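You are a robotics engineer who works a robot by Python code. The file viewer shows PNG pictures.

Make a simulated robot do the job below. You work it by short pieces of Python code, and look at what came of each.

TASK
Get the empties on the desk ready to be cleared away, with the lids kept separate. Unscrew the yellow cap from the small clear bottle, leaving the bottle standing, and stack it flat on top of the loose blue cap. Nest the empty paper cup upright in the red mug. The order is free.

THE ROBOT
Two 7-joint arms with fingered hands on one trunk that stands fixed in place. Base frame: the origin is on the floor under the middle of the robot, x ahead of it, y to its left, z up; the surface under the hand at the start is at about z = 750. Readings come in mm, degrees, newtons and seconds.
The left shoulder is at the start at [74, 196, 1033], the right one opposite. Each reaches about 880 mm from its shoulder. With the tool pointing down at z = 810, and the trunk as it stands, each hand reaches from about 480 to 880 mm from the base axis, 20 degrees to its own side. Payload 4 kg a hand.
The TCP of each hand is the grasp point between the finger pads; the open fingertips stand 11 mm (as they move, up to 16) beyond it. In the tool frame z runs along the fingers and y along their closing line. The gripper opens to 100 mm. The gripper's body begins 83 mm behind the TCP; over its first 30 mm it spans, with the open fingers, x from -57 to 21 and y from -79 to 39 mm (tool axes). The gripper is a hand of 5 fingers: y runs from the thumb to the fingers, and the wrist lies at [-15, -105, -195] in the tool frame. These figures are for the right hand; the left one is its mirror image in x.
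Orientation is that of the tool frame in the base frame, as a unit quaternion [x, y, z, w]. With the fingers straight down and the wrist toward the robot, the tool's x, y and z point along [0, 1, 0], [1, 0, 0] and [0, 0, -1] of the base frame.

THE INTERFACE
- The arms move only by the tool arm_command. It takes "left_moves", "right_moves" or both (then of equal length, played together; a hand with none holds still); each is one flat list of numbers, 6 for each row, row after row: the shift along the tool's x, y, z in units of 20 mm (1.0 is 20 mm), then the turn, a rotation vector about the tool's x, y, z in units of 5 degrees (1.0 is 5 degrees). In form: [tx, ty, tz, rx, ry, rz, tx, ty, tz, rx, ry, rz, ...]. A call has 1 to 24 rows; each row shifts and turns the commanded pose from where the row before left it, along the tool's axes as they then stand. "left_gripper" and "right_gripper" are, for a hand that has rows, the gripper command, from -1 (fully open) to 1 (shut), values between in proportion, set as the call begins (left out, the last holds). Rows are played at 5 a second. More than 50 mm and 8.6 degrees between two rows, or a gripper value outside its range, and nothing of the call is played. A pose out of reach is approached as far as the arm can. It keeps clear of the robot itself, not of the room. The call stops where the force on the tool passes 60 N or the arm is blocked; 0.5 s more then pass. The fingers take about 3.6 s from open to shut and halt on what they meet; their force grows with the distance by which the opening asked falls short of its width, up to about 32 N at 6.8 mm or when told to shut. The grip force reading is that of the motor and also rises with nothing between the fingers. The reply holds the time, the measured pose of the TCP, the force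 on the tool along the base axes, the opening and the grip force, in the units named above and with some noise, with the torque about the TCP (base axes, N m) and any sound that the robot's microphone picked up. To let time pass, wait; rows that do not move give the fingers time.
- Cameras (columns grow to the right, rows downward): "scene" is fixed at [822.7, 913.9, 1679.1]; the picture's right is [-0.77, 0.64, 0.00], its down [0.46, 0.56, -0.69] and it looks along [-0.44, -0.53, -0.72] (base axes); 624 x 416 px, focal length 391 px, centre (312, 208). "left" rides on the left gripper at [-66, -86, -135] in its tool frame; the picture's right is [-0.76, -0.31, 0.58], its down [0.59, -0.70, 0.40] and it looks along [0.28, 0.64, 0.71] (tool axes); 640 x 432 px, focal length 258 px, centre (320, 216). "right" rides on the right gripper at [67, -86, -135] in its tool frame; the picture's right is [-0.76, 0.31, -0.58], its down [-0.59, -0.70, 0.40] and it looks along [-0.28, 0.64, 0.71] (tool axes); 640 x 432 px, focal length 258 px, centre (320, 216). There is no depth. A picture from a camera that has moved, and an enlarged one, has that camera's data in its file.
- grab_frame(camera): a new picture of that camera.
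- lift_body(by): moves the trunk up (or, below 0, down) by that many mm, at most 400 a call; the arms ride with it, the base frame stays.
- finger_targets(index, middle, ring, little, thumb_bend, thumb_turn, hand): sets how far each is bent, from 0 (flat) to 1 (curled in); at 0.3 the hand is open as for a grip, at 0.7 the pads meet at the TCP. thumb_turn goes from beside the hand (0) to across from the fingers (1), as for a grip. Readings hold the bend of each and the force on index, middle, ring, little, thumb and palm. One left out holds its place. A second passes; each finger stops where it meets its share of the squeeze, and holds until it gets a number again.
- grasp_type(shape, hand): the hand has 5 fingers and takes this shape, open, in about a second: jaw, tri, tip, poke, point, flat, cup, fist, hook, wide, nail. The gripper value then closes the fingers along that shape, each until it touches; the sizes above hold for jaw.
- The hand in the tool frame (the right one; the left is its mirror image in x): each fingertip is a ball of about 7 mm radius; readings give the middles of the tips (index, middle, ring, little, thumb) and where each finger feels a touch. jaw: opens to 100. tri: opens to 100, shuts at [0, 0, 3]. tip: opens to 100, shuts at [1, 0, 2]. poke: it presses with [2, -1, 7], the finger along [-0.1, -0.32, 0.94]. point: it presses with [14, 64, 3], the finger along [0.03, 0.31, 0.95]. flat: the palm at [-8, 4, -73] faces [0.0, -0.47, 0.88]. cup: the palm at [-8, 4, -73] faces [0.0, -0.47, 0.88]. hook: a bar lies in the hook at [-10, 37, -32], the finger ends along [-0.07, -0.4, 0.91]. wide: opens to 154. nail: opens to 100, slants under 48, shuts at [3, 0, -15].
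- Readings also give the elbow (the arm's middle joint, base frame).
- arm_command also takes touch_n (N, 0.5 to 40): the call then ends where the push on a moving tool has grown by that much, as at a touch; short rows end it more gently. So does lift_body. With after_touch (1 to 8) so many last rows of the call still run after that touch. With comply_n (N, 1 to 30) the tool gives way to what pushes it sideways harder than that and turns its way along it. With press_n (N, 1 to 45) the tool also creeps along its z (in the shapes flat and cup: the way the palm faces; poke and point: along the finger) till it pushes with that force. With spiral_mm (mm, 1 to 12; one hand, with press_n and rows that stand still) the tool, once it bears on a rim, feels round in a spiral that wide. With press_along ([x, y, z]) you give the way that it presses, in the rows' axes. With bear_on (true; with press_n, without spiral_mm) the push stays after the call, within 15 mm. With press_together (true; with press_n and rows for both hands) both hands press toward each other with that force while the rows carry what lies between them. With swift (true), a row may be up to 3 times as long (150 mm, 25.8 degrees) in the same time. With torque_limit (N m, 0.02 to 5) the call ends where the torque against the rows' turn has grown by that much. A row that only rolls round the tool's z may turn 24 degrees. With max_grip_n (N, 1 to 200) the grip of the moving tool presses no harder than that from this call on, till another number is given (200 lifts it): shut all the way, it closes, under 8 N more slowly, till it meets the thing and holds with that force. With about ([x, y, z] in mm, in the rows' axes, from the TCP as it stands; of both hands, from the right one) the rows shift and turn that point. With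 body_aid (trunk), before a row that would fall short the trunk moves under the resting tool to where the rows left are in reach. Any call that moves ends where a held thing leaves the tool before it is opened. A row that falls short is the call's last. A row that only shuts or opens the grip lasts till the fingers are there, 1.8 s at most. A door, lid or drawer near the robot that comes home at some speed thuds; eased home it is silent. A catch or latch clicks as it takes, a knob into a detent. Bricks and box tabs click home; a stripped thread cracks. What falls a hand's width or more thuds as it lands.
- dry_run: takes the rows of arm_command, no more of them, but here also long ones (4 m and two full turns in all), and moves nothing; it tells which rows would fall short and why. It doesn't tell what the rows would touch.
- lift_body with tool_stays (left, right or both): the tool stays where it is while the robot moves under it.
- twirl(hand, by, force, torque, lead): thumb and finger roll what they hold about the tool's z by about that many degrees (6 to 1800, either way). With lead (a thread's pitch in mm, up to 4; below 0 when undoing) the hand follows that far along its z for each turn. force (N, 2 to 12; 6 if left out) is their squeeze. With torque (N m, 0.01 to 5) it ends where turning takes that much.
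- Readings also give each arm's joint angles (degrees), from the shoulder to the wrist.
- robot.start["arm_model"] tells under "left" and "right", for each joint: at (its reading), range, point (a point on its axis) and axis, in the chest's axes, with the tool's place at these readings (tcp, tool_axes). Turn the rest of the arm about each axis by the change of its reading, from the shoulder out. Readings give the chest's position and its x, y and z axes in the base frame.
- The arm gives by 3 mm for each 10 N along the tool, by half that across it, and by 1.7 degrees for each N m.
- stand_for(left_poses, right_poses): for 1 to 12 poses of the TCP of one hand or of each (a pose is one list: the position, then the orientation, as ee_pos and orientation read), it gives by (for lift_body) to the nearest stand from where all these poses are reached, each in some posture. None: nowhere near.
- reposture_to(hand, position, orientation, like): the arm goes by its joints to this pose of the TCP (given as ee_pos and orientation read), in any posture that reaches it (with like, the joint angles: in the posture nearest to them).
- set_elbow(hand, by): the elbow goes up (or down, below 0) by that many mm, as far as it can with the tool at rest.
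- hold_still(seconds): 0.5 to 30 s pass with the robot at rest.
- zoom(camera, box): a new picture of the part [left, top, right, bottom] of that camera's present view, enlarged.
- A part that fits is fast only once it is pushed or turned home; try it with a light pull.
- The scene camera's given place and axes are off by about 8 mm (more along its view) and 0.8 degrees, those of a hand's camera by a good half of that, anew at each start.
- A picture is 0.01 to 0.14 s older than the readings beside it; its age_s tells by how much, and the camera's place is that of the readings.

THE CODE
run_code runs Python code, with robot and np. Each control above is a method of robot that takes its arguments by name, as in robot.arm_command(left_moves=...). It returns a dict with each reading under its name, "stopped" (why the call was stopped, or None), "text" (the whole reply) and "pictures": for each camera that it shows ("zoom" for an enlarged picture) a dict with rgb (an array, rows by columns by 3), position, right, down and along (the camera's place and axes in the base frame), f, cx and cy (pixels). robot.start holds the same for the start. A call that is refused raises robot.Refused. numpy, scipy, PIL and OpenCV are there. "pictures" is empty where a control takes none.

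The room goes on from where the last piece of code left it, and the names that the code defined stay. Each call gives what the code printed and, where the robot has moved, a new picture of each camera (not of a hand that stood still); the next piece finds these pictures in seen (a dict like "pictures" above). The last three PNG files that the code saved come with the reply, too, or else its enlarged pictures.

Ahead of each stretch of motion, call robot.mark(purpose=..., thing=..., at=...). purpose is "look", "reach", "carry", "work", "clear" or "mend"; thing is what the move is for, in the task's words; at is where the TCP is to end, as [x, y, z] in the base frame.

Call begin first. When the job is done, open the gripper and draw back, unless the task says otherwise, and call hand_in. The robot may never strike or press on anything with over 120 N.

Request:
begin()

```text
The code runs in /workdir/runs/start0.
time_s: 0.0
left_ee_pos: [273.2, 411.0, 1097.0]
left_orientation: [0.707, 0.707, 0.0, 0.001]
left_contact_force: [0.8, 0.7, -0.1]
left_wrist_torque: [0.01, -0.02, -0.01]
left_grip_width: 99.8
left_finger_force: 0.0
left_shape: jaw
left_bend: [0.3, 0.3, 0.3, 0.3, 0.3, 0.98]
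left_finger forces: [0.0, 0.0, 0.0, 0.0, 0.1, 0.1]
left_fingertips: [[-6.3, 54.5, 1.0], [10.9, 56.9, 4.1], [27.7, 57.6, 0.3], [42.8, 52.3, -21.1], [0.2, -57.2, 2.9]]
left_joint angles: [-35.4, 80.7, 113.3, 125.1, 107.7, -115.2, 29.5]
left_elbow: [45.7, 536.7, 1021.8]
right_ee_pos: [603.1, 45.0, 1115.6]
right_orientation: [0.707, 0.707, -0.001, 0.001]
right_contact_force: [0.4, 0.6, -0.2]
right_wrist_torque: [0.01, -0.01, -0.04]
right_grip_width: 99.9
right_finger_force: 0.0
right_shape: jaw
right_bend: [0.3, 0.3, 0.3, 0.3, 0.3, 0.98]
right_finger forces: [0.1, 0.1, 0.0, 0.0, 0.0, 0.0]
right_fingertips: [[5.6, 55.4, -0.6], [-10.9, 57.0, 4.0], [-27.9, 57.0, 0.7], [-43.0, 52.6, -20.8], [-0.7, -58.2, 3.9]]
right_joint angles: [108.5, 3.2, -49.2, 76.7, 48.7, -115.2, 53.0]
right_elbow: [412.1, -192.4, 1102.3]
trunk travel left (down, up): [-233.0, 514.0]
chest position: [53.9, -0.1, 1036.7]
chest axes: [[0.9834, -0.0001, -0.1814], [0.0001, 1.0, -0.0002], [0.1814, 0.0002, 0.9834]]
at 0 s; pictures: scene, right, left
```

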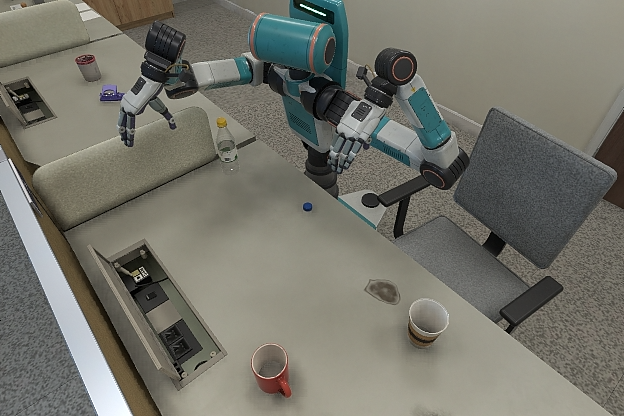

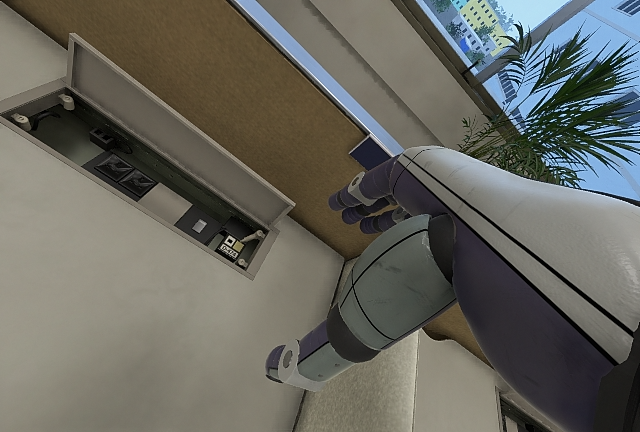

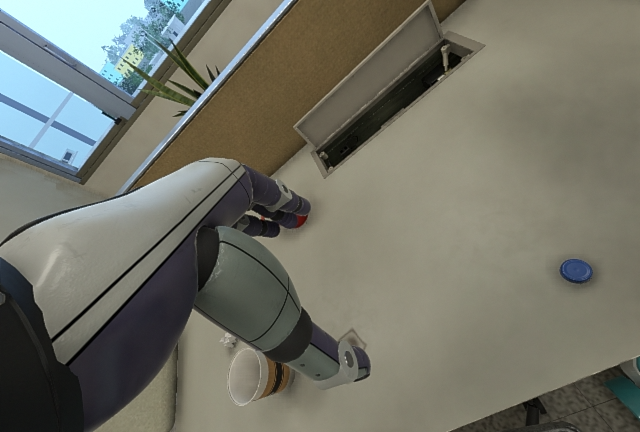

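```python
import json
from PIL import Image
print(robot.start.keys())
print(robot.start['arm_model'])
for c,p in robot.start['pictures'].items():
    print(c,{k:v for k,v in p.items() if k!='rgb'})
Z={}
Z['bottle']=robot.zoom(camera='scene',box=[180,105,288,177])['pictures']['zoom']
Z['cup']=robot.zoom(camera='scene',box=[360,270,480,350])['pictures']['zoom']
Z['mug']=robot.zoom(camera='scene',box=[220,335,325,405])['pictures']['zoom']
for k,p in Z.items(): print(k,{a:v for a,v in p.items() if a!='rgb'},p['rgb'].shape)
```

```text
dict_keys(['stopped', 'text', 'time_s', 'left_ee_pos', 'left_orientation', 'left_contact_force', 'left_wrist_torque', 'left_grip_width', 'left_finger_force', 'left_shape', 'left_bend', 'left_finger forces', 'left_fingertips', 'left_joint angles', 'left_elbow', 'right_ee_pos', 'right_orientation', 'right_contact_force', 'right_wrist_torque', 'right_grip_width', 'right_finger_force', 'right_shape', 'right_bend', 'right_finger forces', 'right_fingertips', 'right_joint angles', 'right_elbow', 'trunk travel left (down, up)', 'chest position', 'chest axes', 'pictures', 'arm_model'])
{'left': {'at': [-35.38, 80.69, 113.3, 125.08, 107.68, -115.17, 29.5], 'range': [[-66.0, 170.0], [-23.0, 147.0], [-147.0, 147.0], [2.0, 144.0], [-164.0, 164.0], [-115.0, 115.0], [-172.0, 172.0]], 'point': [[19.5, 125.0, 0.3], [19.5, 196.0, 0.3], [9.9, 297.6, -13.3], [-6.5, 539.2, -15.5], [16.9, 521.2, 86.1], [64.1, 425.2, 273.1], [104.7, 425.1, 235.9]], 'axis': [[0.0, -1.0, -0.0002], [0.8155, 0.0001, -0.5787], [0.0937, -0.9868, 0.1318], [0.9749, 0.0641, -0.2132], [-0.2191, 0.4457, -0.868], [-0.3336, -0.8702, -0.3626], [-0.7367, 0.0006, 0.6763]], 'slides': [False, False, False, False, False, False, False], 'tcp': [202.9, 410.1, 100.5], 'tool_axes': [[0.0007, 1.0, -0.0002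], [0.9834, -0.0006, 0.1813], [0.1813, -0.0003, -0.9834]]}, 'right': {'at': [108.48, 3.18, -49.24, 76.72, 48.74, -115.17, 53.05], 'range': [[-66.0, 170.0], [-23.0, 147.0], [-147.0, 147.0], [2.0, 144.0], [-164.0, 164.0], [-115.0, 115.0], [-172.0, 172.0]], 'point': [[19.5, -125.4, 0.2], [19.5, -196.4, 0.2], [117.0, -202.1, 32.8], [339.4, -192.4, 128.2], [374.1, -126.0, 203.0], [385.9, 29.8, 351.3], [426.4, 29.8, 314.1]], 'axis': [[0.0, -1.0, -0.0002], [0.3174, 0.0002, -0.9483], [0.9468, -0.0554, 0.3169], [-0.2747, -0.652, 0.7067], [0.0545, 0.7232, 0.6884], [0.5404, -0.6011, 0.5887], [0.7367, 0.0001, -0.6762]], 'slides': [False, False, False, False, False, False, False], 'tcp': [524.7, 44.8, 178.6], 'tool_axes': [[-0.0001, 1.0, 0.0001], [0.9834, 0.0001, 0.1814], [0.1814, 0.0001, -0.9834]]}}
scene {'position': array([ 822.7,  913.9, 1679.1]), 'right': array([-0.7711,  0.6367,  0.    ]), 'down': array([ 0.459 ,  0.5559, -0.6931]), 'along': array([-0.4413, -0.5345, -0.7208]), 'f': 391.4, 'cx': 312.0, 'cy': 208.0, 'age_s': 0.113}
right {'position': array([ 517.9,  111.6, 1252.2]), 'right': array([ 0.3063, -0.7569,  0.5774]), 'down': array([-0.7034, -0.5885, -0.3984]), 'along': array([ 0.6414, -0.2842, -0.7127]), 'f': 257.6, 'cx': 320.0, 'cy': 216.0, 'age_s': 0.134}
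left {'position': array([ 187.2,  344.2, 1232.7]), 'right': array([-0.3078, -0.7575, -0.5757]), 'down': array([-0.7023,  0.5891, -0.3997]), 'along': array([ 0.6419,  0.2813, -0.7133]), 'f': 257.6, 'cx': 320.0, 'cy': 216.0, 'age_s': 0.116}
bottle {'position': array([ 822.7,  913.9, 1679.1]), 'right': array([-0.7711,  0.6367,  0.    ]), 'down': array([ 0.459 ,  0.5559, -0.6931]), 'along': array([-0.4413, -0.5345, -0.7208]), 'f': 2261.6, 'cx': 762.7, 'cy': 595.1, 'age_s': 0.113} (416, 624, 3)
cup {'position': array([ 822.7,  913.9, 1679.1]), 'right': array([-0.7711,  0.6367,  0.    ]), 'down': array([ 0.459 ,  0.5559, -0.6931]), 'along': array([-0.4413, -0.5345, -0.7208]), 'f': 2035.4, 'cx': -249.6, 'cy': -322.4, 'age_s': 0.113} (416, 624, 3)
mug {'position': array([ 822.7,  913.9, 1679.1]), 'right': array([-0.7711,  0.6367,  0.    ]), 'down': array([ 0.459 ,  0.5559, -0.6931]), 'along': array([-0.4413, -0.5345, -0.7208]), 'f': 2326.2, 'cx': 546.7, 'cy': -754.7, 'age_s': 0.113} (416, 624, 3)
at 0 s; pictures: 002_zoom.png, 003_zoom.png, 004_zoom.png
```

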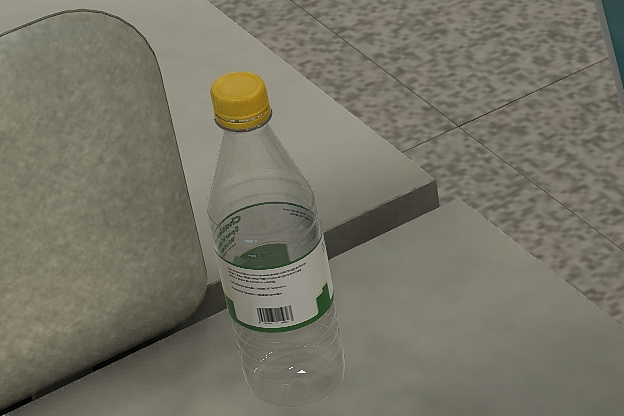

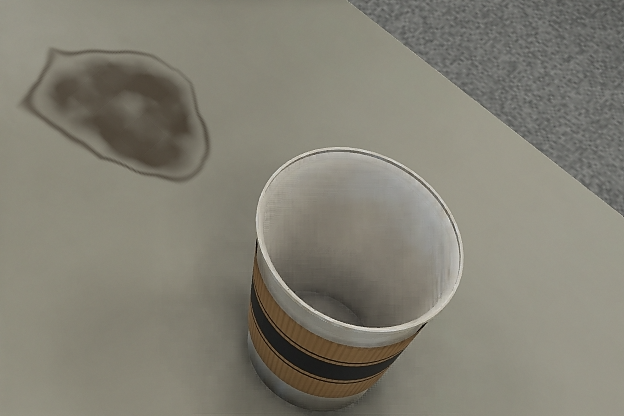

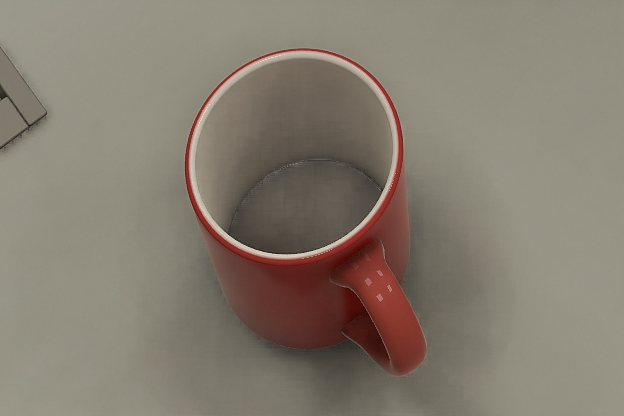

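```python
Z['blue']=robot.zoom(camera='scene',box=[270,182,348,234])['pictures']['zoom']
Z['blueL']=robot.zoom(camera='left',box=[520,235,628,307])['pictures']['zoom']
Z['cupL']=robot.zoom(camera='left',box=[195,320,345,420])['pictures']['zoom']
for k in ['blue','blueL','cupL']: print(k,{a:v for a,v in Z[k].items() if a!='rgb'},Z[k]['rgb'].shape)
```

```text
blue {'position': array([ 822.7,  913.9, 1679.1]), 'right': array([-0.7711,  0.6367,  0.    ]), 'down': array([ 0.459 ,  0.5559, -0.6931]), 'along': array([-0.4413, -0.5345, -0.7208]), 'f': 3131.4, 'cx': 336.0, 'cy': 208.0, 'age_s': 0.113} (416, 624, 3)
blueL {'position': array([ 187.2,  344.2, 1232.7]), 'right': array([-0.3078, -0.7575, -0.5757]), 'down': array([-0.7023,  0.5891, -0.3997]), 'along': array([ 0.6419,  0.2813, -0.7133]), 'f': 1526.4, 'cx': -1185.2, 'cy': -109.9, 'age_s': 0.116} (432, 640, 3)
cupL {'position': array([ 187.2,  344.2, 1232.7]), 'right': array([-0.3078, -0.7575, -0.5757]), 'down': array([-0.7023,  0.5891, -0.3997]), 'along': array([ 0.6419,  0.2813, -0.7133]), 'f': 1099.0, 'cx': 533.3, 'cy': -441.1, 'age_s': 0.116} (432, 640, 3)
at 0 s; pictures: 005_zoom.png, 006_zoom.png, 007_zoom.png
```

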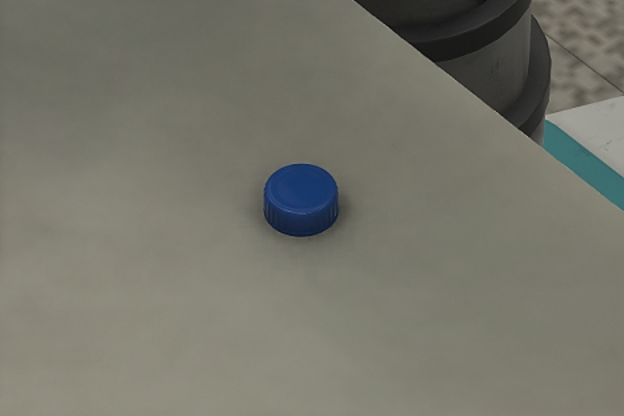

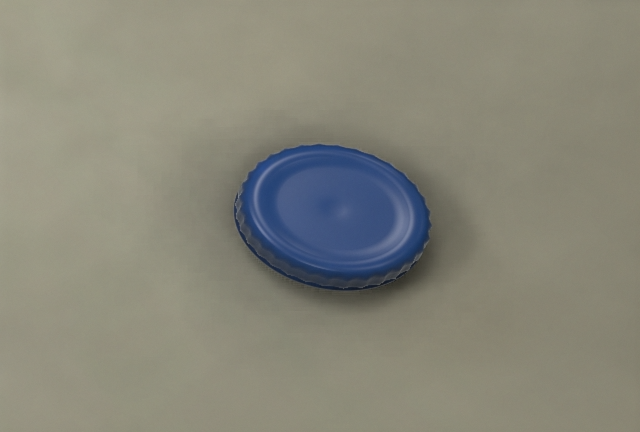

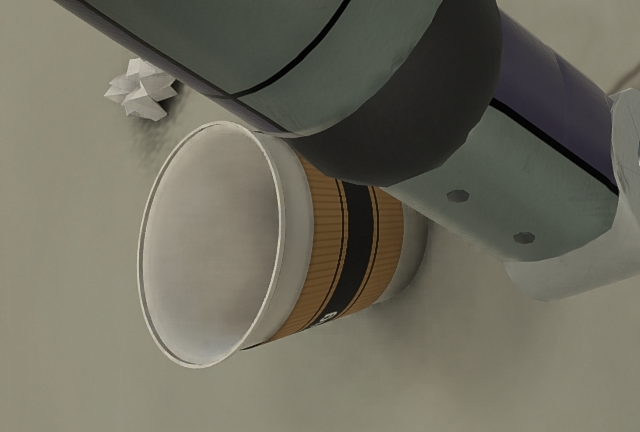

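```python
from scipy.spatial.transform import Rotation as Rot
from scipy.optimize import least_squares
import cv2
np.set_printoptions(precision=3,suppress=True,linewidth=150)
def ray(p,u,v):
    d=np.array(p['along'])+np.array(p['right'])*(u-p['cx'])/p['f']+np.array(p['down'])*(v-p['cy'])/p['f']
    return np.array(p['position'],float),d/np.linalg.norm(d)
def atz(p,u,v,z):
    o,d=ray(p,u,v); return o+d*(z-o[2])/d[2]
def proj(p,X):
    X=np.atleast_2d(X)-np.array(p['position']); z=X@np.array(p['along'])
    return np.c_[p['cx']+p['f']*(X@np.array(p['right']))/z,p['cy']+p['f']*(X@np.array(p['down']))/z]
def tri(*obs):
    A=np.zeros((3,3));b=np.zeros(3);rs=[ray(*o) for o in obs]
    for o,d in rs:
        M=np.eye(3)-np.outer(d,d);A+=M;b+=M@o
    X=np.linalg.solve(A,b)
    return X,[float(np.linalg.norm(np.cross(X-o,d))) for o,d in rs]
print('blue',tri((Z['blue'],301,187),(Z['blueL'],335,209)))
print('cup top',tri((Z['cup'],360,238),(Z['cupL'],211,243)))
S=robot.start['pictures']
print('hatch corners',tri((S['scene'],226,353),(S['left'],325,178)),tri((S['scene'],144,239),(S['left'],485,45),(S['right'],252,280)))
for n,(u,v) in dict(bottle=(295,372)).items(): print(n,atz(Z[n],u,v,750))
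for z in (900,920,940,960,980): print(z,atz(Z['bottle'],238,88,z))
print('mug base',atz(Z['mug'],315,255,750),[atz(Z['mug'],294,155,z) for z in (830,845,860)])
for uv in [(350,0),(623,215)]: print('desk edge',atz(Z['cup'],*uv,750))
print(atz(Z['blue'],355,0,750),atz(Z['blue'],623,208,750),atz(Z['bottle'],460,198,750),atz(Z['bottle'],20,415,750))
```

```text
blue (array([257.058, 215.948, 753.608]), [6.760591830456927, 6.760591830456888])
cup top (array([328.39 , 745.614, 862.186]), [5.387459845212554, 5.387459845212714])
hatch corners (array([724.705, 472.101, 751.272]), [2.9321351165420433, 2.9321351165421086]) (array([729.644, -11.305, 740.759]), [3.6294490787943063, 4.2068093934150665, 6.582369466131958])
bottle [ 356.867 -112.862  750.   ]
900 [ 319.296 -197.941  900.   ]
920 [ 332.219 -169.4    920.   ]
940 [ 345.141 -140.858  940.   ]
960 [ 358.064 -112.316  960.   ]
980 [370.987 -83.775 980.   ]
mug base [672.407 589.578 750.   ] [array([670.289, 583.221, 830.   ]), array([672.981, 589.063, 845.   ]), array([675.674, 594.904, 860.   ])]
desk edge [156.287 624.309 750.   ]
desk edge [153.792 795.92  750.   ]
[166.637 132.407 750.   ] [162.775 300.157 750.   ] [ 173.393 -198.541  750.   ] [ 509.151 -185.849  750.   ]
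at 0 s; pictures: none, as the robot has not moved
```

```python
Z['rh']=robot.zoom(camera='scene',box=[95,80,203,152])['pictures']['zoom']
Z['lh']=robot.zoom(camera='scene',box=[300,110,408,182])['pictures']['zoom']
Z['div']=robot.zoom(camera='scene',box=[10,70,280,250])['pictures']['zoom']
```

```text
at 0 s; pictures: 008_zoom.png, 009_zoom.png, 010_zoom.png
```

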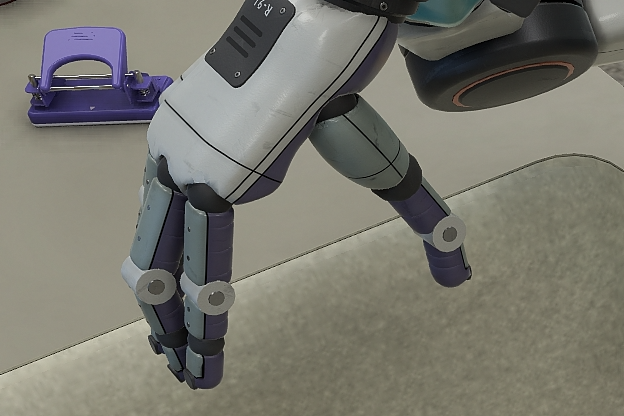

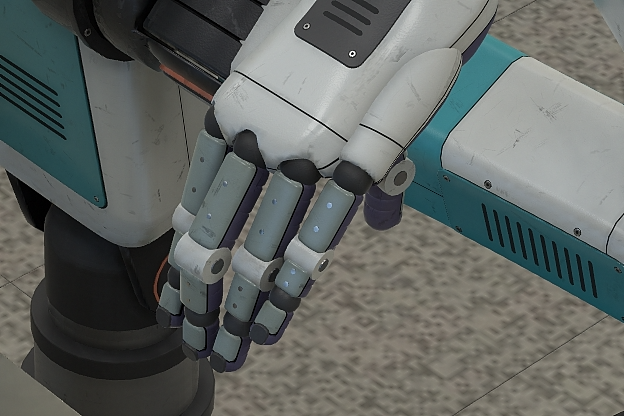

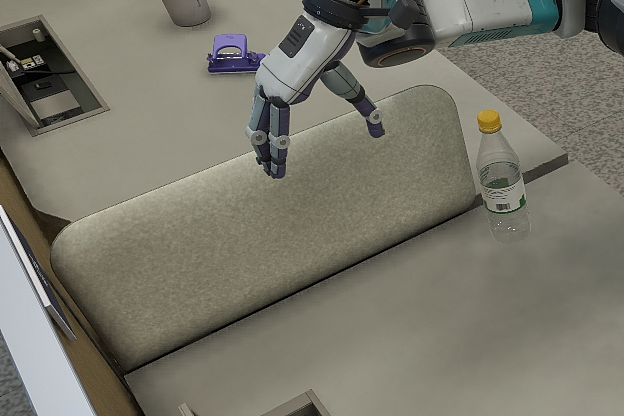

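```python
R0=robot.start
def pose(r,h): return np.array(r[h+'_ee_pos'],float),Rot.from_quat(r[h+'_orientation']).as_matrix()
def tips(r,h):
    p,R=pose(r,h); return p+np.array(r[h+'_fingertips'])@R.T
def overlay(p,pts,name,rad=7,scale=1.5,col=(255,0,0)):
    im=cv2.resize(np.ascontiguousarray(p['rgb']),None,fx=scale,fy=scale,interpolation=cv2.INTER_CUBIC)
    for X in np.atleast_2d(pts):
        uv=proj(p,X)[0]; z=(X-p['position'])@p['along']
        cv2.circle(im,(int(uv[0]*scale),int(uv[1]*scale)),max(1,int(rad*p['f']/z*scale)),col,1)
    Image.fromarray(im).save(name); return im
overlay(Z['rh'],tips(R0,'right'),'a.png');overlay(Z['lh'],tips(R0,'left'),'b.png')
print(proj(Z['rh'],tips(R0,'right')),proj(Z['lh'],tips(R0,'left')))
a=overlay(S['right'],tips(R0,'right'),'c.png',scale=2)[300:800,450:950];b=overlay(S['left'],tips(R0,'left'),'c.png',scale=2)[300:800,350:850]
Image.fromarray(np.hstack([a,b])).save('c.png')
for uv in [(125,375),(300,290),(465,212),(573,160),(568,152)]: print(uv,atz(Z['div'],*uv,750))
```

```text
[[235.58  342.182]
 [219.852 334.369]
 [201.505 309.406]
 [180.689 246.78 ]
 [483.266 245.544]] [[212.033 302.553]
 [236.079 332.344]
 [264.133 347.071]
 [304.608 318.736]
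 [418.047 206.464]]
(125, 375) [ 914.666 -184.95   750.   ]
(300, 290) [ 667.507 -193.044  750.   ]
(465, 212) [ 390.898 -197.409  750.   ]
(573, 160) [ 178.475 -202.985  750.   ]
(568, 152) [ 172.133 -227.75   750.   ]
at 0 s; pictures: a.png, b.png, c.png
```

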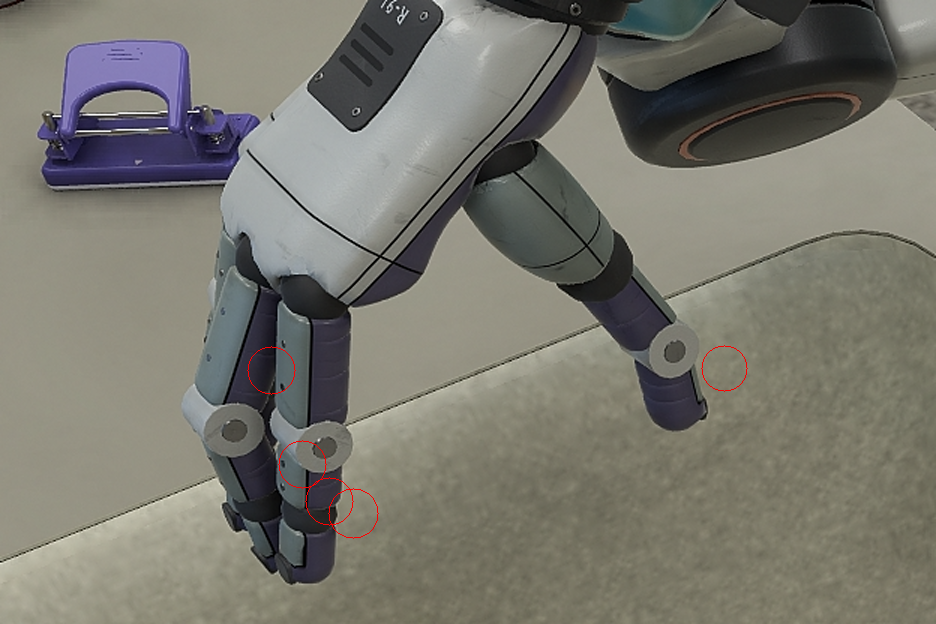

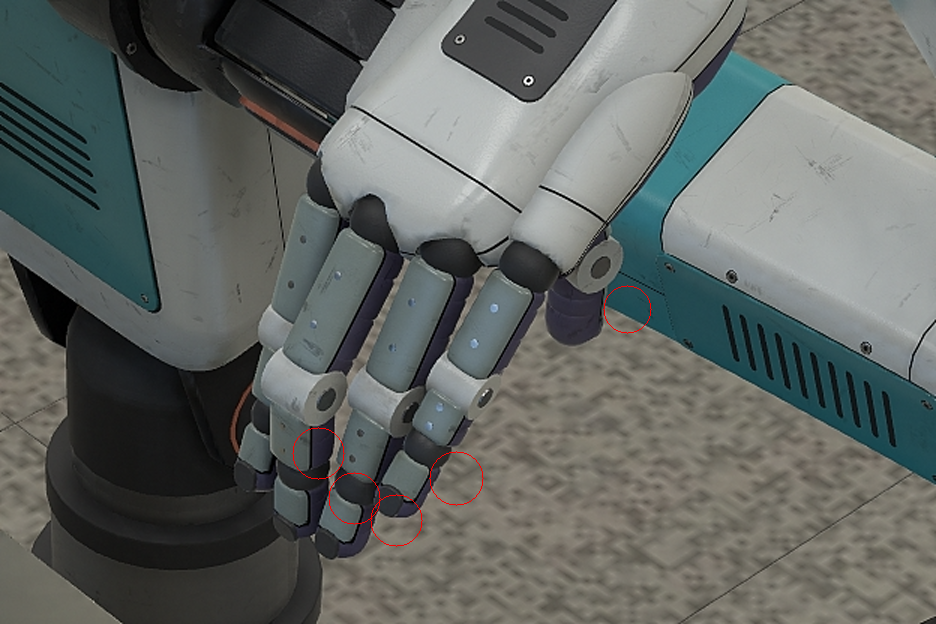

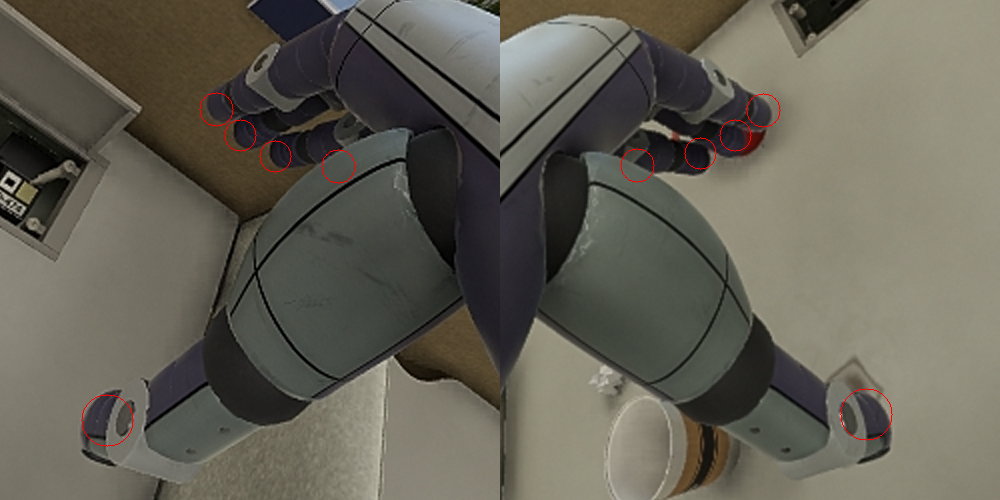

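```python
def up(p,name,scale=2,grid=True):
    im=cv2.resize(np.ascontiguousarray(p['rgb']),None,fx=scale,fy=scale,interpolation=cv2.INTER_CUBIC)
    Image.fromarray(im).save(name); return im
Z['hS']=robot.zoom(camera='scene',box=[40,232,286,396])['pictures']['zoom']
Z['hL']=robot.zoom(camera='left',box=[250,0,530,189])['pictures']['zoom']
Z['hR']=robot.zoom(camera='right',box=[0,25,400,295])['pictures']['zoom']
up(Z['hS'],'a.png');up(Z['hL'],'b.png');up(Z['hR'],'c.png')
for k in ['hS','hL','hR']: print(Z[k]['rgb'].shape,Z[k]['f'],Z[k]['cx'],Z[k]['cy'])
```

```text
(416, 624, 3) 992.9 690.0 -60.9
(432, 640, 3) 588.8 160.0 493.7
(432, 640, 3) 412.1 512.0 305.6
at 0 s; pictures: a.png, b.png, c.png
```

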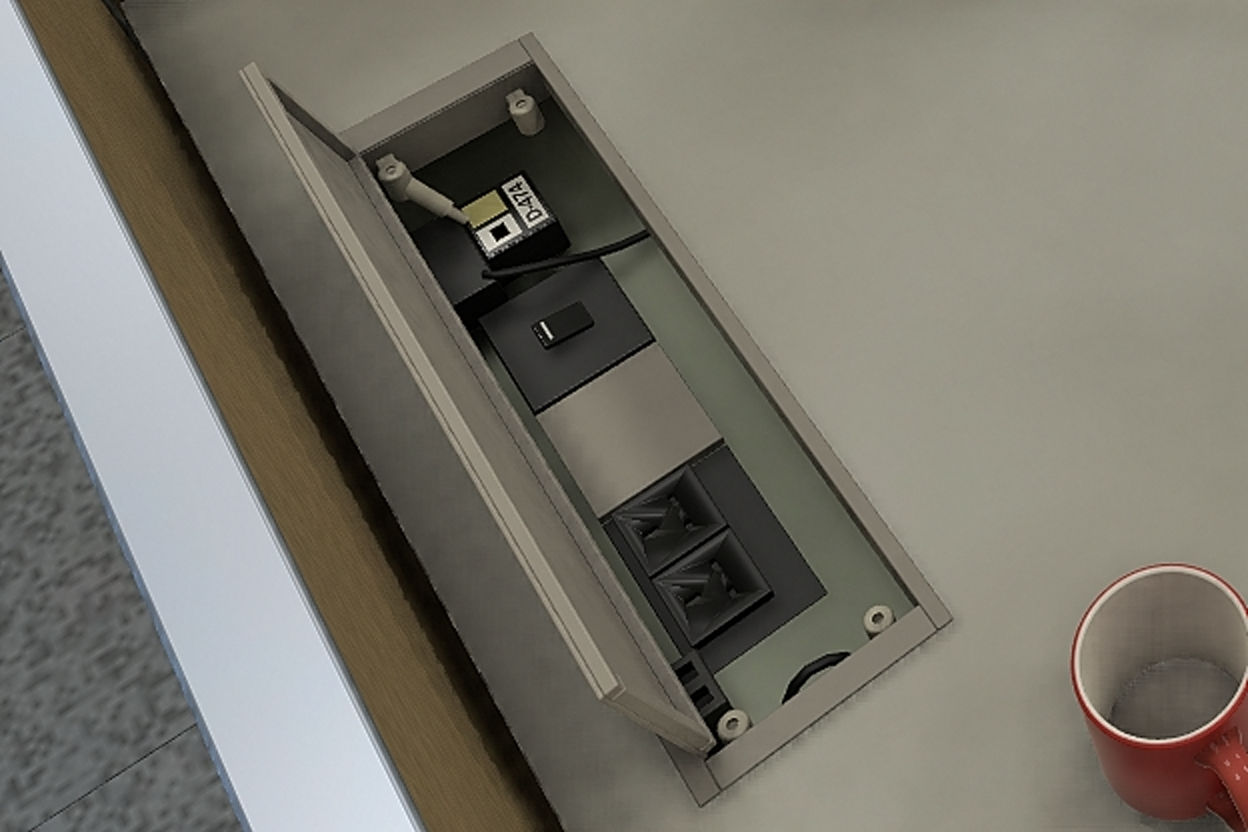

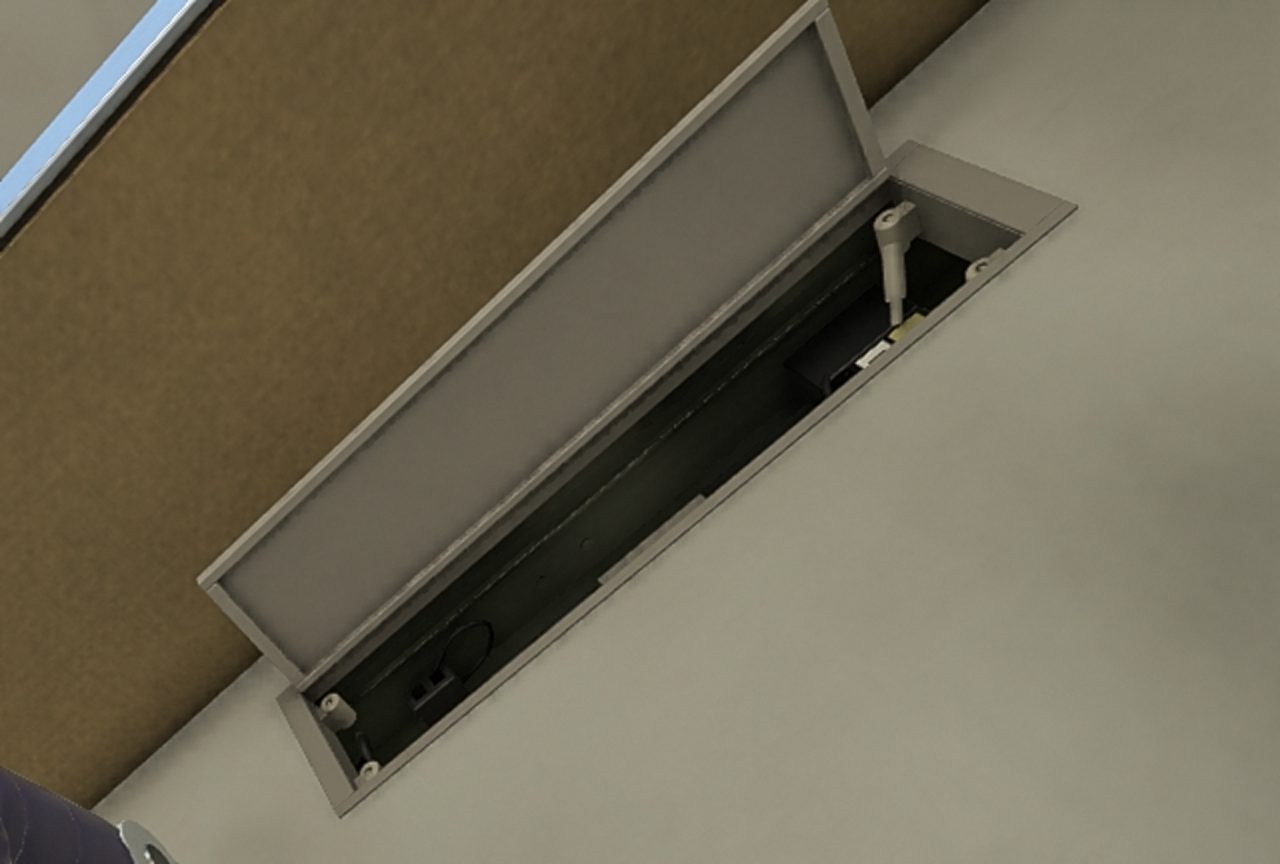

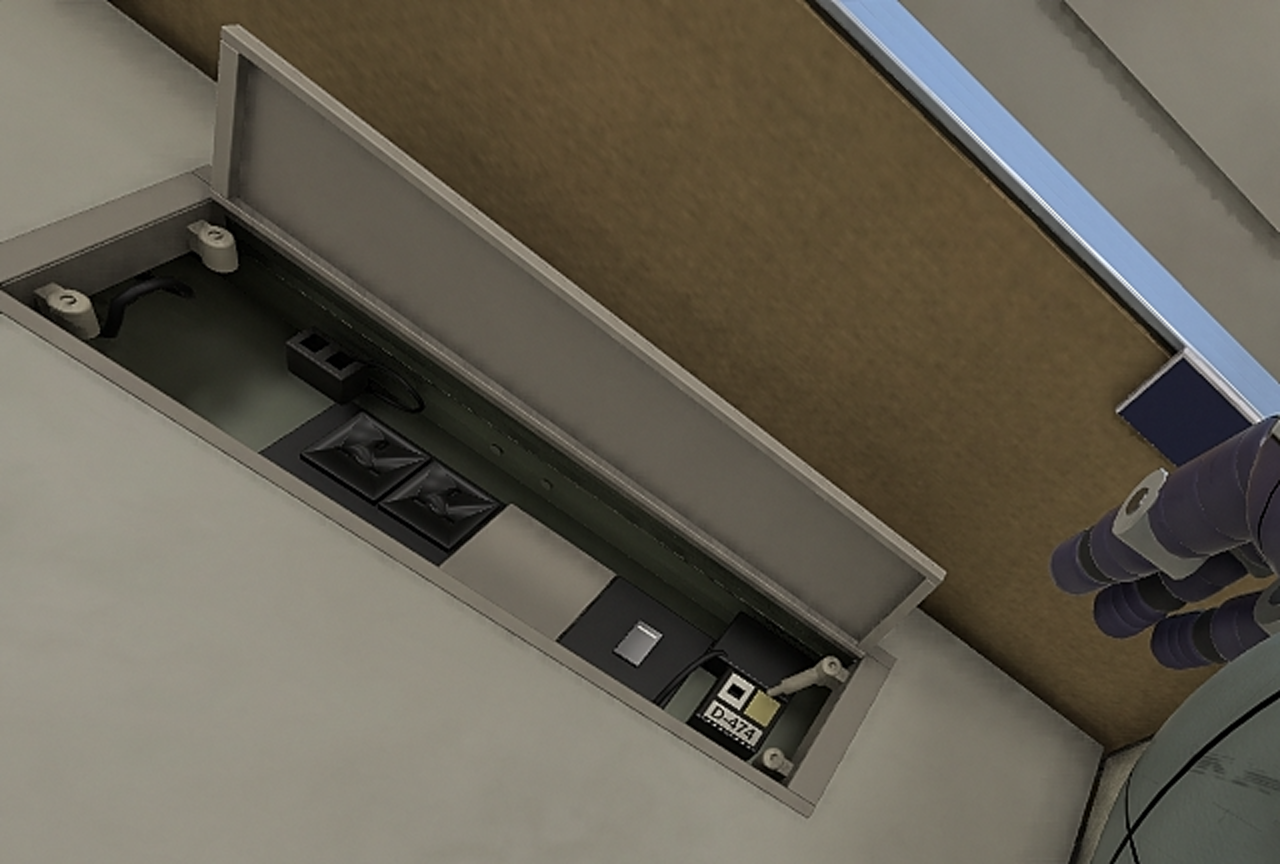

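```python
CAMOF={'bottle':'scene','cup':'scene','mug':'scene','blue':'scene','rh':'scene','lh':'scene','div':'scene','hS':'scene','blueL':'left','cupL':'left','hL':'left','hR':'right'}
for k,c in CAMOF.items(): Z[k]['cam']=c
for c in S: S[c]['cam']=c
CAL={c:np.zeros(6) for c in ('scene','left','right')}
def fix(p,cal=None):
    c=(cal or CAL)[p['cam']]
    B=np.c_[p['right'],p['down'],p['along']]; u,s,vt=np.linalg.svd(B);B=u@vt
    B2=B@Rot.from_rotvec(np.radians(c[3:])).as_matrix()
    q=dict(p);q['position']=np.array(p['position'])+B@c[:3];q['right'],q['down'],q['along']=B2.T
    return q
h=lambda k,u,v,s=0.8:(Z[k],u/2,v/2,s)
FEAT={'A':[h('hS',531,33),h('hL',1077,206),h('hR',810,815)],
'B':[h('hS',952,620),h('hL',340,817)],'C':[h('hS',701,805),h('hL',277,699)],'D':[h('hL',910,141),h('hR',895,659)],
's1':[h('hS',391,169),h('hL',888,217),h('hR',832,667)],'s2':[h('hS',523,104),h('hL',981,267),h('hR',773,759)],
's3':[h('hS',878,618),h('hL',369,770),h('hR',68,300)],'s4':[h('hS',733,723),h('hL',330,704),h('hR',215,235)],
'l1':[h('hS',250,64,2),h('hR',944,574,2)],'l2':[h('hS',612,697,2),h('hL',200,580,2),h('hR',228,27,2)],
'sock':[h('hS',501,233),h('hR',737,691)],
'blue':[(Z['blue'],301,187,2),(Z['blueL'],335,209,2)]}
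tr,tl=tips(R0,'right'),tips(R0,'left')
KNOWN=[(Z['rh'],205,370,3,tr[0]),(Z['rh'],449,268,3,tr[4]),(Z['lh'],383,211,3,tl[4]),(Z['lh'],200,342,4,tl[1]),(Z['lh'],229,354,4,tl[2]),(Z['lh'],268,327,4,tl[3]),(Z['lh'],174,311,4,tl[0]),
(Z['hR'],539,283.5,2.5,tr[0]),(Z['hR'],559,306.5,2.5,tr[1]),(Z['hR'],588,321,2.5,tr[2])]
LEVEL=[['A','B','C','D'],['s1','s2','s3','s4']]
def bundle(verbose=True):
    names=list(FEAT);cams=list(CAL)
    x0=np.r_[np.concatenate([CAL[c] for c in cams]),np.concatenate([tri(*[(fix(o[0]),o[1],o[2]) for o in FEAT[n]])[0] for n in names])]
    sig={'scene':np.array([5,5,9,.6,.6,.6]),'left':np.array([3,3,4,.35,.35,.35]),'right':np.array([3,3,4,.35,.35,.35])}
    def res(x):
        cal={c:x[6*i:6*i+6] for i,c in enumerate(cams)};P=dict(zip(names,x[18:].reshape(-1,3)));r=[]
        for c in cams: r+=list(cal[c]/sig[c])
        cache={}
        def F(p):
            if id(p) not in cache: cache[id(p)]=fix(p,cal)
            return cache[id(p)]
        for n in names:
            for p,u,v,s in FEAT[n]: r+=list((proj(F(p),P[n])[0]-[u,v])/s)
        for p,u,v,s,X in KNOWN: r+=list((proj(F(p),X)[0]-[u,v])/s)
        for g in LEVEL:
            z=np.array([P[n][2] for n in g]); r+=list((z-z.mean())/0.5)
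        return np.array(r)
    s=least_squares(res,x0,loss='soft_l1',f_scale=2)
    cov=np.linalg.inv(s.jac.T@s.jac);sd=np.sqrt(np.diag(cov))
    for i,c in enumerate(cams):
        CAL[c]=s.x[6*i:6*i+6]
        if verbose: print(c,CAL[c],sd[6*i:6*i+6])
    P=dict(zip(names,s.x[18:].reshape(-1,3)))
    if verbose:
        for i,n in enumerate(names): print(n,P[n],sd[18+3*i:21+3*i])
        print('rms',np.sqrt(np.mean(s.fun**2)),np.abs(s.fun).max())
    return P,s
P,s=bundle()
print(tri((fix(Z['cup']),360,238),(fix(Z['cupL']),211,243)))
```

```text
scene [ 5.643 -0.646 -6.501  0.17   0.391  1.014] [3.532 3.54  2.712 0.217 0.204 0.112]
left [ 1.824 -2.06  -0.561 -0.123  0.216  0.153] [2.58  1.986 2.285 0.183 0.205 0.15 ]
right [-2.453  1.27   5.771 -0.126 -0.094 -0.113] [1.329 1.196 2.353 0.275 0.246 0.192]
A [717.026  -8.78  751.896] [1.636 2.507 3.063]
B [717.62  472.539 751.668] [1.569 1.543 3.056]
C [849.404 472.173 751.816] [1.84  1.644 3.102]
D [848.592  -8.893 751.854] [2.305 2.635 3.11 ]
s1 [820.477  26.018 741.986] [1.842 2.464 3.093]
s2 [740.859  28.278 741.364] [1.672 2.382 3.091]
s3 [743.466 444.007 741.968] [1.581 1.544 3.055]
s4 [820.963 443.945 741.903] [1.726 1.641 3.104]
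l1 [851.494  16.112 855.974] [2.396 3.219 3.909]
l2 [854.676 454.992 851.515] [1.981 1.95  3.144]
sock [788.896  66.11  691.547] [1.877 2.541 3.808]
blue [249.99  221.186 763.307] [1.736 2.316 3.315]
rms 0.5302022055199419 1.85649059420407
(array([326.305, 750.999, 858.014]), [0.44275749645625617, 0.4427574964561799])
at 0 s; pictures: none, as the robot has not moved
```

```python
def zoom(cam,box):
    p=robot.zoom(camera=cam,box=box)['pictures']['zoom'];p['cam']=cam;return p
Z['b2']=zoom('scene',[180,112,276,176]);Z['c2']=zoom('scene',[384,292,474,352]);
up(Z['b2'],'a.png');up(Z['c2'],'b.png');up(Z['mug'],'c.png')
```

```text
at 0 s; pictures: a.png, b.png, c.png
```

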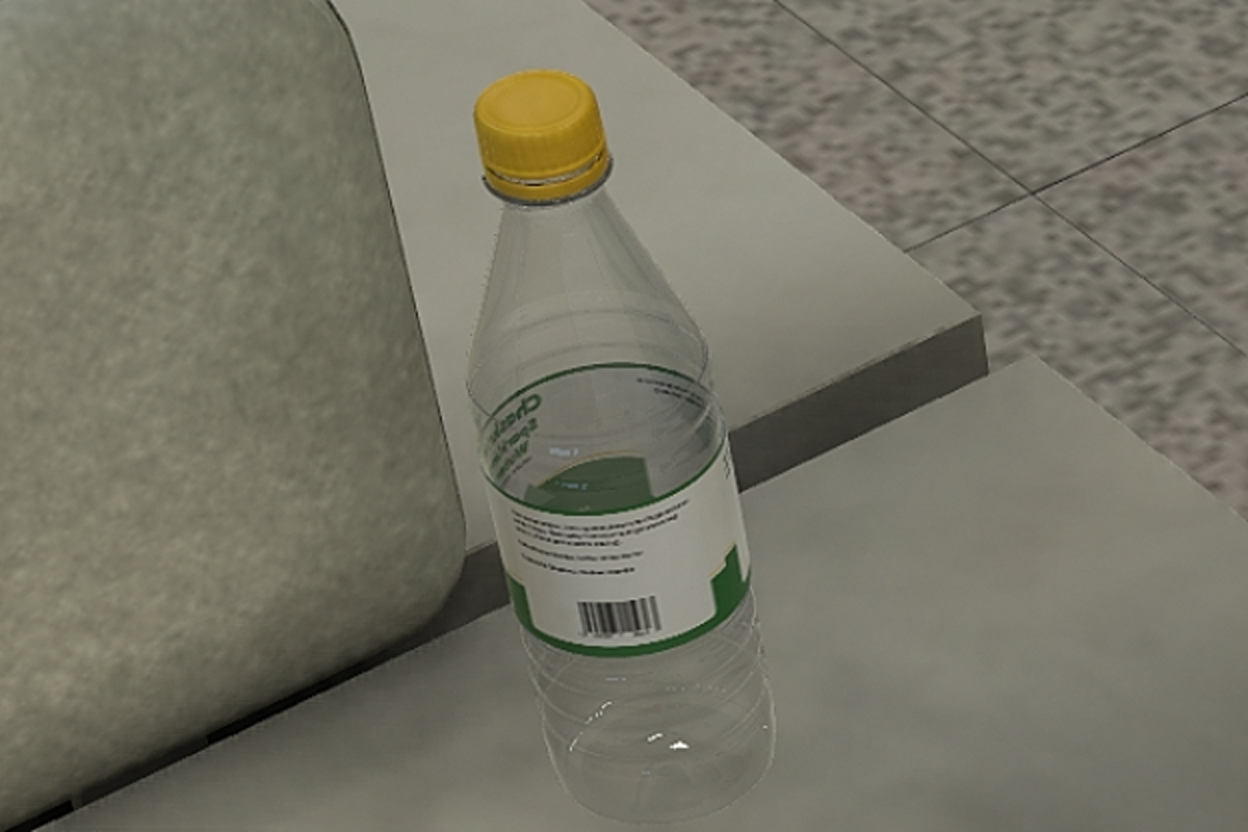

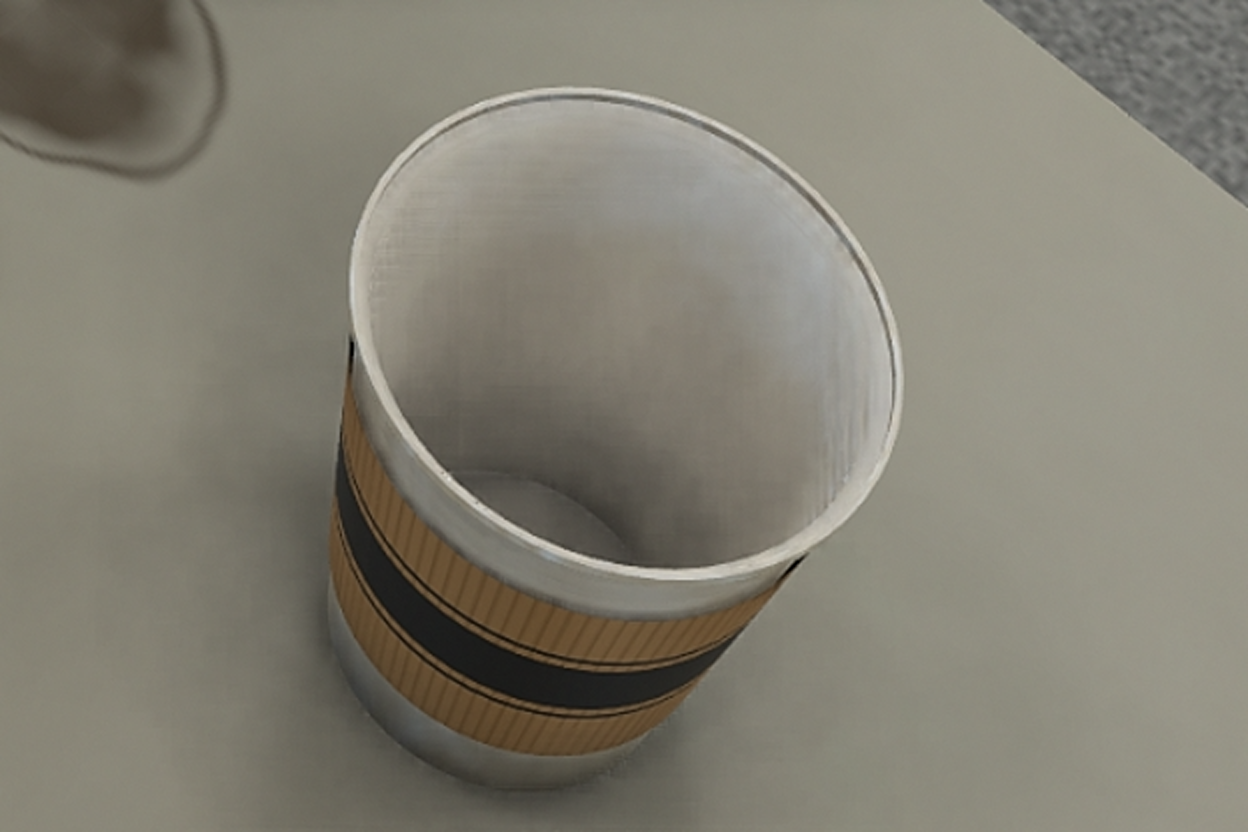

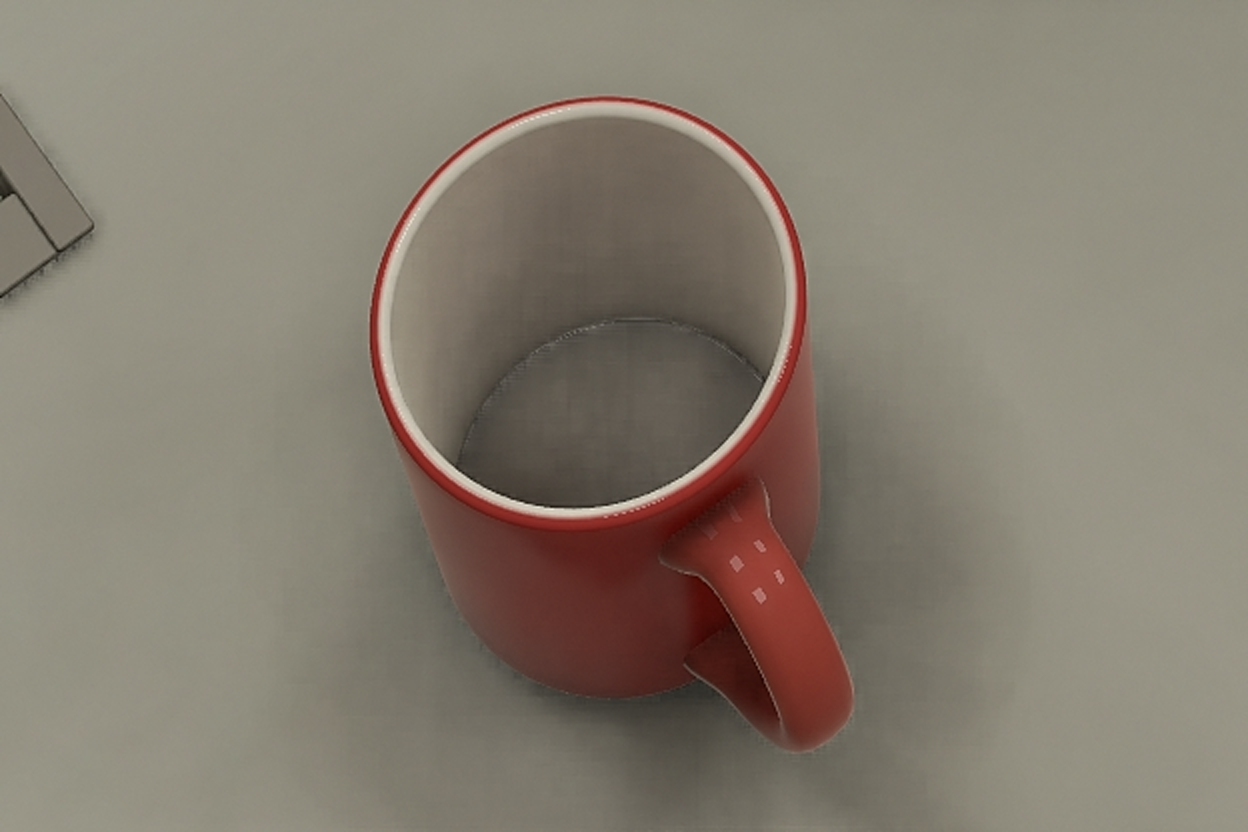

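```python
def circfit(p,uvs,z,sc=2):
    p=fix(p);Q=np.array([atz(p,u/sc,v/sc,z)[:2] for u,v in uvs])
    s=least_squares(lambda x:np.linalg.norm(Q-x[:2],axis=1)-x[2],np.r_[Q.mean(0),30])
    return s.x,round(float(np.abs(s.fun).max()),2)
def circ(c,z,r,n=120):
    t=np.linspace(0,2*np.pi,n);return np.c_[c[0]+r*np.cos(t),c[1]+r*np.sin(t),np.full(n,z)]
def draw(p,curves,name,scale=2):
    q=fix(p);im=cv2.resize(np.ascontiguousarray(p['rgb']),None,fx=scale,fy=scale,interpolation=cv2.INTER_CUBIC)
    for C in curves:
        for u,v in proj(q,C)*scale:
            if abs(u)<1e4 and abs(v)<1e4: cv2.circle(im,(int(u),int(v)),1,(0,255,255),-1)
    if name: Image.fromarray(im).save(name)
    return im
print('bottle base',[circfit(Z['b2'],[(548,750),(570,790),(610,815),(660,822),(720,806),(760,775),(774,735)],z) for z in (752,757)])
lab=[(480,455),(500,490),(545,511),(600,514),(660,500),(710,465),(727,425),(700,385),(620,364),(560,372),(505,402)]
for z in (860,865,870,875): print('label top',z,circfit(Z['b2'],lab,z))
capt=[(474,113),(490,85),(540,69),(580,80),(596,101),(580,127),(535,141),(495,135)]
for z in (950,955,960,965): print('cap top',z,circfit(Z['b2'],capt,z))
for z in (940,945,950): print('cap bottom',z,circfit(Z['b2'],[(483,158),(500,175),(535,180),(570,173),(595,160),(606,140)],z))
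rim=[(350,280),(385,172),(470,105),(570,86),(700,112),(810,185),(880,280),(904,380),(880,475),(800,553),(680,581),(560,560),(450,495),(375,390)]
for z in (855,858,861): print('cup rim',z,circfit(Z['c2'],rim,z),circfit(Z['cupL'],[(137,265),(150,195),(185,140),(222,121),(260,140),(283,210),(270,295),(235,352),(197,368),(155,340)],z,1))
print('cup base',circfit(Z['c2'],[(329,630),(345,680),(380,725),(440,770),(510,790),(570,786),(615,765)],750))
print('mug base',circfit(Z['mug'],[(452,595),(490,650),(550,687),(620,698),(685,684),(808,560),(820,490)],752))
mr=[(390,330),(415,230),(490,150),(605,115),(700,140),(765,210),(787,290),(765,380),(690,470),(570,508),(480,485),(415,420)]
for z in (840,845,850): print('mug inner',z,circfit(Z['mug'],mr,z),circfit(Z['mug'],[(370,330),(400,220),(480,135),(605,96),(710,123),(783,200),(806,290)],z))
q=fix(Z['b2'])
print('divider foot',[atz(q,u/2,v/2,750) for u,v in [(30,828),(420,648),(745,490),(1033,354)]])
def aty(p,u,v,y):
    o,d=ray(p,u,v);return o+d*(y-o[1])/d[1]
print('divider',[aty(q,u/2,v/2,-205) for u,v in [(466,540),(352,40)]],[aty(fix(Z['div']),u,v,-215) for u,v in [(420,86),(80,219)]])
```

```text
bottle base [(array([ 336.482, -113.25 ,   31.413]), 1.51), (array([ 339.08 , -107.705,   31.244]), 1.51)]
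label top 860 (array([ 336.194, -112.737,   32.955]), 0.64)
label top 865 (array([ 339.134, -106.468,   32.755]), 0.64)
label top 870 (array([ 342.075, -100.2  ,   32.555]), 0.63)
label top 875 (array([345.015, -93.931,  32.355]), 0.63)
cap top 950 (array([ 327.048, -132.362,   15.975]), 0.86)
cap top 955 (array([ 330.411, -125.192,   15.866]), 0.85)
cap top 960 (array([ 333.775, -118.021,   15.757]), 0.85)
cap top 965 (array([ 337.138, -110.85 ,   15.648]), 0.84)
cap bottom 940 (array([ 328.185, -129.626,   15.966]), 0.33)
cap bottom 945 (array([ 331.495, -122.57 ,   15.858]), 0.32)
cap bottom 950 (array([ 334.806, -115.514,   15.751]), 0.32)
cup rim 855 (array([324.719, 749.328,  45.536]), 0.6) (array([329.414, 756.47 ,  45.749]), 0.7)
cup rim 858 (array([326.515, 749.948,  45.371]), 0.6) (array([328.289, 753.175,  45.386]), 0.7)
cup rim 861 (array([328.31 , 750.568,  45.206]), 0.59) (array([327.164, 749.88 ,  45.022]), 0.69)
cup base (array([328.134, 750.257,  30.301]), 0.2)
mug base (array([666.37 , 588.408,  37.877]), 0.14)
mug inner 840 (array([665.931, 587.315,  36.268]), 0.41) (array([665.722, 587.305,  39.859]), 0.16)
mug inner 845 (array([666.849, 589.289,  36.053]), 0.41) (array([666.641, 589.279,  39.623]), 0.16)
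mug inner 850 (array([667.767, 591.263,  35.838]), 0.41) (array([667.56 , 591.253,  39.387]), 0.16)
divider foot [array([ 487.725, -202.078,  750.   ]), array([ 364.903, -199.508,  750.   ]), array([ 253.086, -200.502,  750.   ]), array([ 148.57 , -199.738,  750.   ])]
divider [array([ 341.281, -205.   ,  773.888]), array([ 340.823, -205.   ,  940.263])] [array([ 383.361, -215.   ,  983.573]), array([ 841.939, -215.   ,  985.838])]
at 0 s; pictures: none, as the robot has not moved
```

```python
BOT=np.array([336.,-113.]);BLUE=np.array([250.,221.]);CUP=np.array([327.5,750.4]);MUG=np.array([666.4,588.4])
def Rdown(psi):
    a=np.radians(psi);y=np.array([np.cos(a),np.sin(a),0]);z=np.array([0,0,-1.]);return np.c_[np.cross(y,z),y,z]
def RsideR(az,dip=0):
    a=np.radians(az);d=np.radians(dip);z=np.array([np.cos(a)*np.cos(d),np.sin(a)*np.cos(d),-np.sin(d)]);y=np.array([np.sin(a),-np.cos(a),0]);return np.c_[np.cross(y,z),y,z]
def PQ(p,R): return [float(v) for v in np.r_[p,Rot.from_matrix(R).as_quat()]]
def sf(**k):
    try:
        r=robot.stand_for(**k);return r['text']
    except robot.Refused as e: return 'REF '+str(e)
for psi in (0,-45,-90,-135): print('blue',psi,sf(left_poses=[PQ([*BLUE,772],Rdown(psi))]))
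for psi in (30,0,-45,-90,-135,-180): print('cap',psi,sf(left_poses=[PQ([*BOT,957],Rdown(psi))]))
for az in (30,45,60,75,90): print('hold',az,sf(right_poses=[PQ([*BOT,840],RsideR(az))]))
print(sf(left_poses=[PQ([*CUP,845],Rdown(60)),PQ([*MUG,960],Rdown(35)),PQ([*MUG,890],Rdown(35))]))
```

```text
blue 0 by: 200.0
blue -45 by: 200.0
blue -90 by: 100.0
blue -135 by: 0.0
cap 30 by: 200.0
cap 0 by: 100.0
cap -45 by: 0.0
cap -90 by: 0.0
cap -135 by: 0.0
cap -180 by: -100.0
hold 30 by: 100.0
hold 45 by: 100.0
hold 60 by: 100.0
hold 75 by: 100.0
hold 90 by: 0.0
by: 0.0
at 0 s; pictures: scene
```

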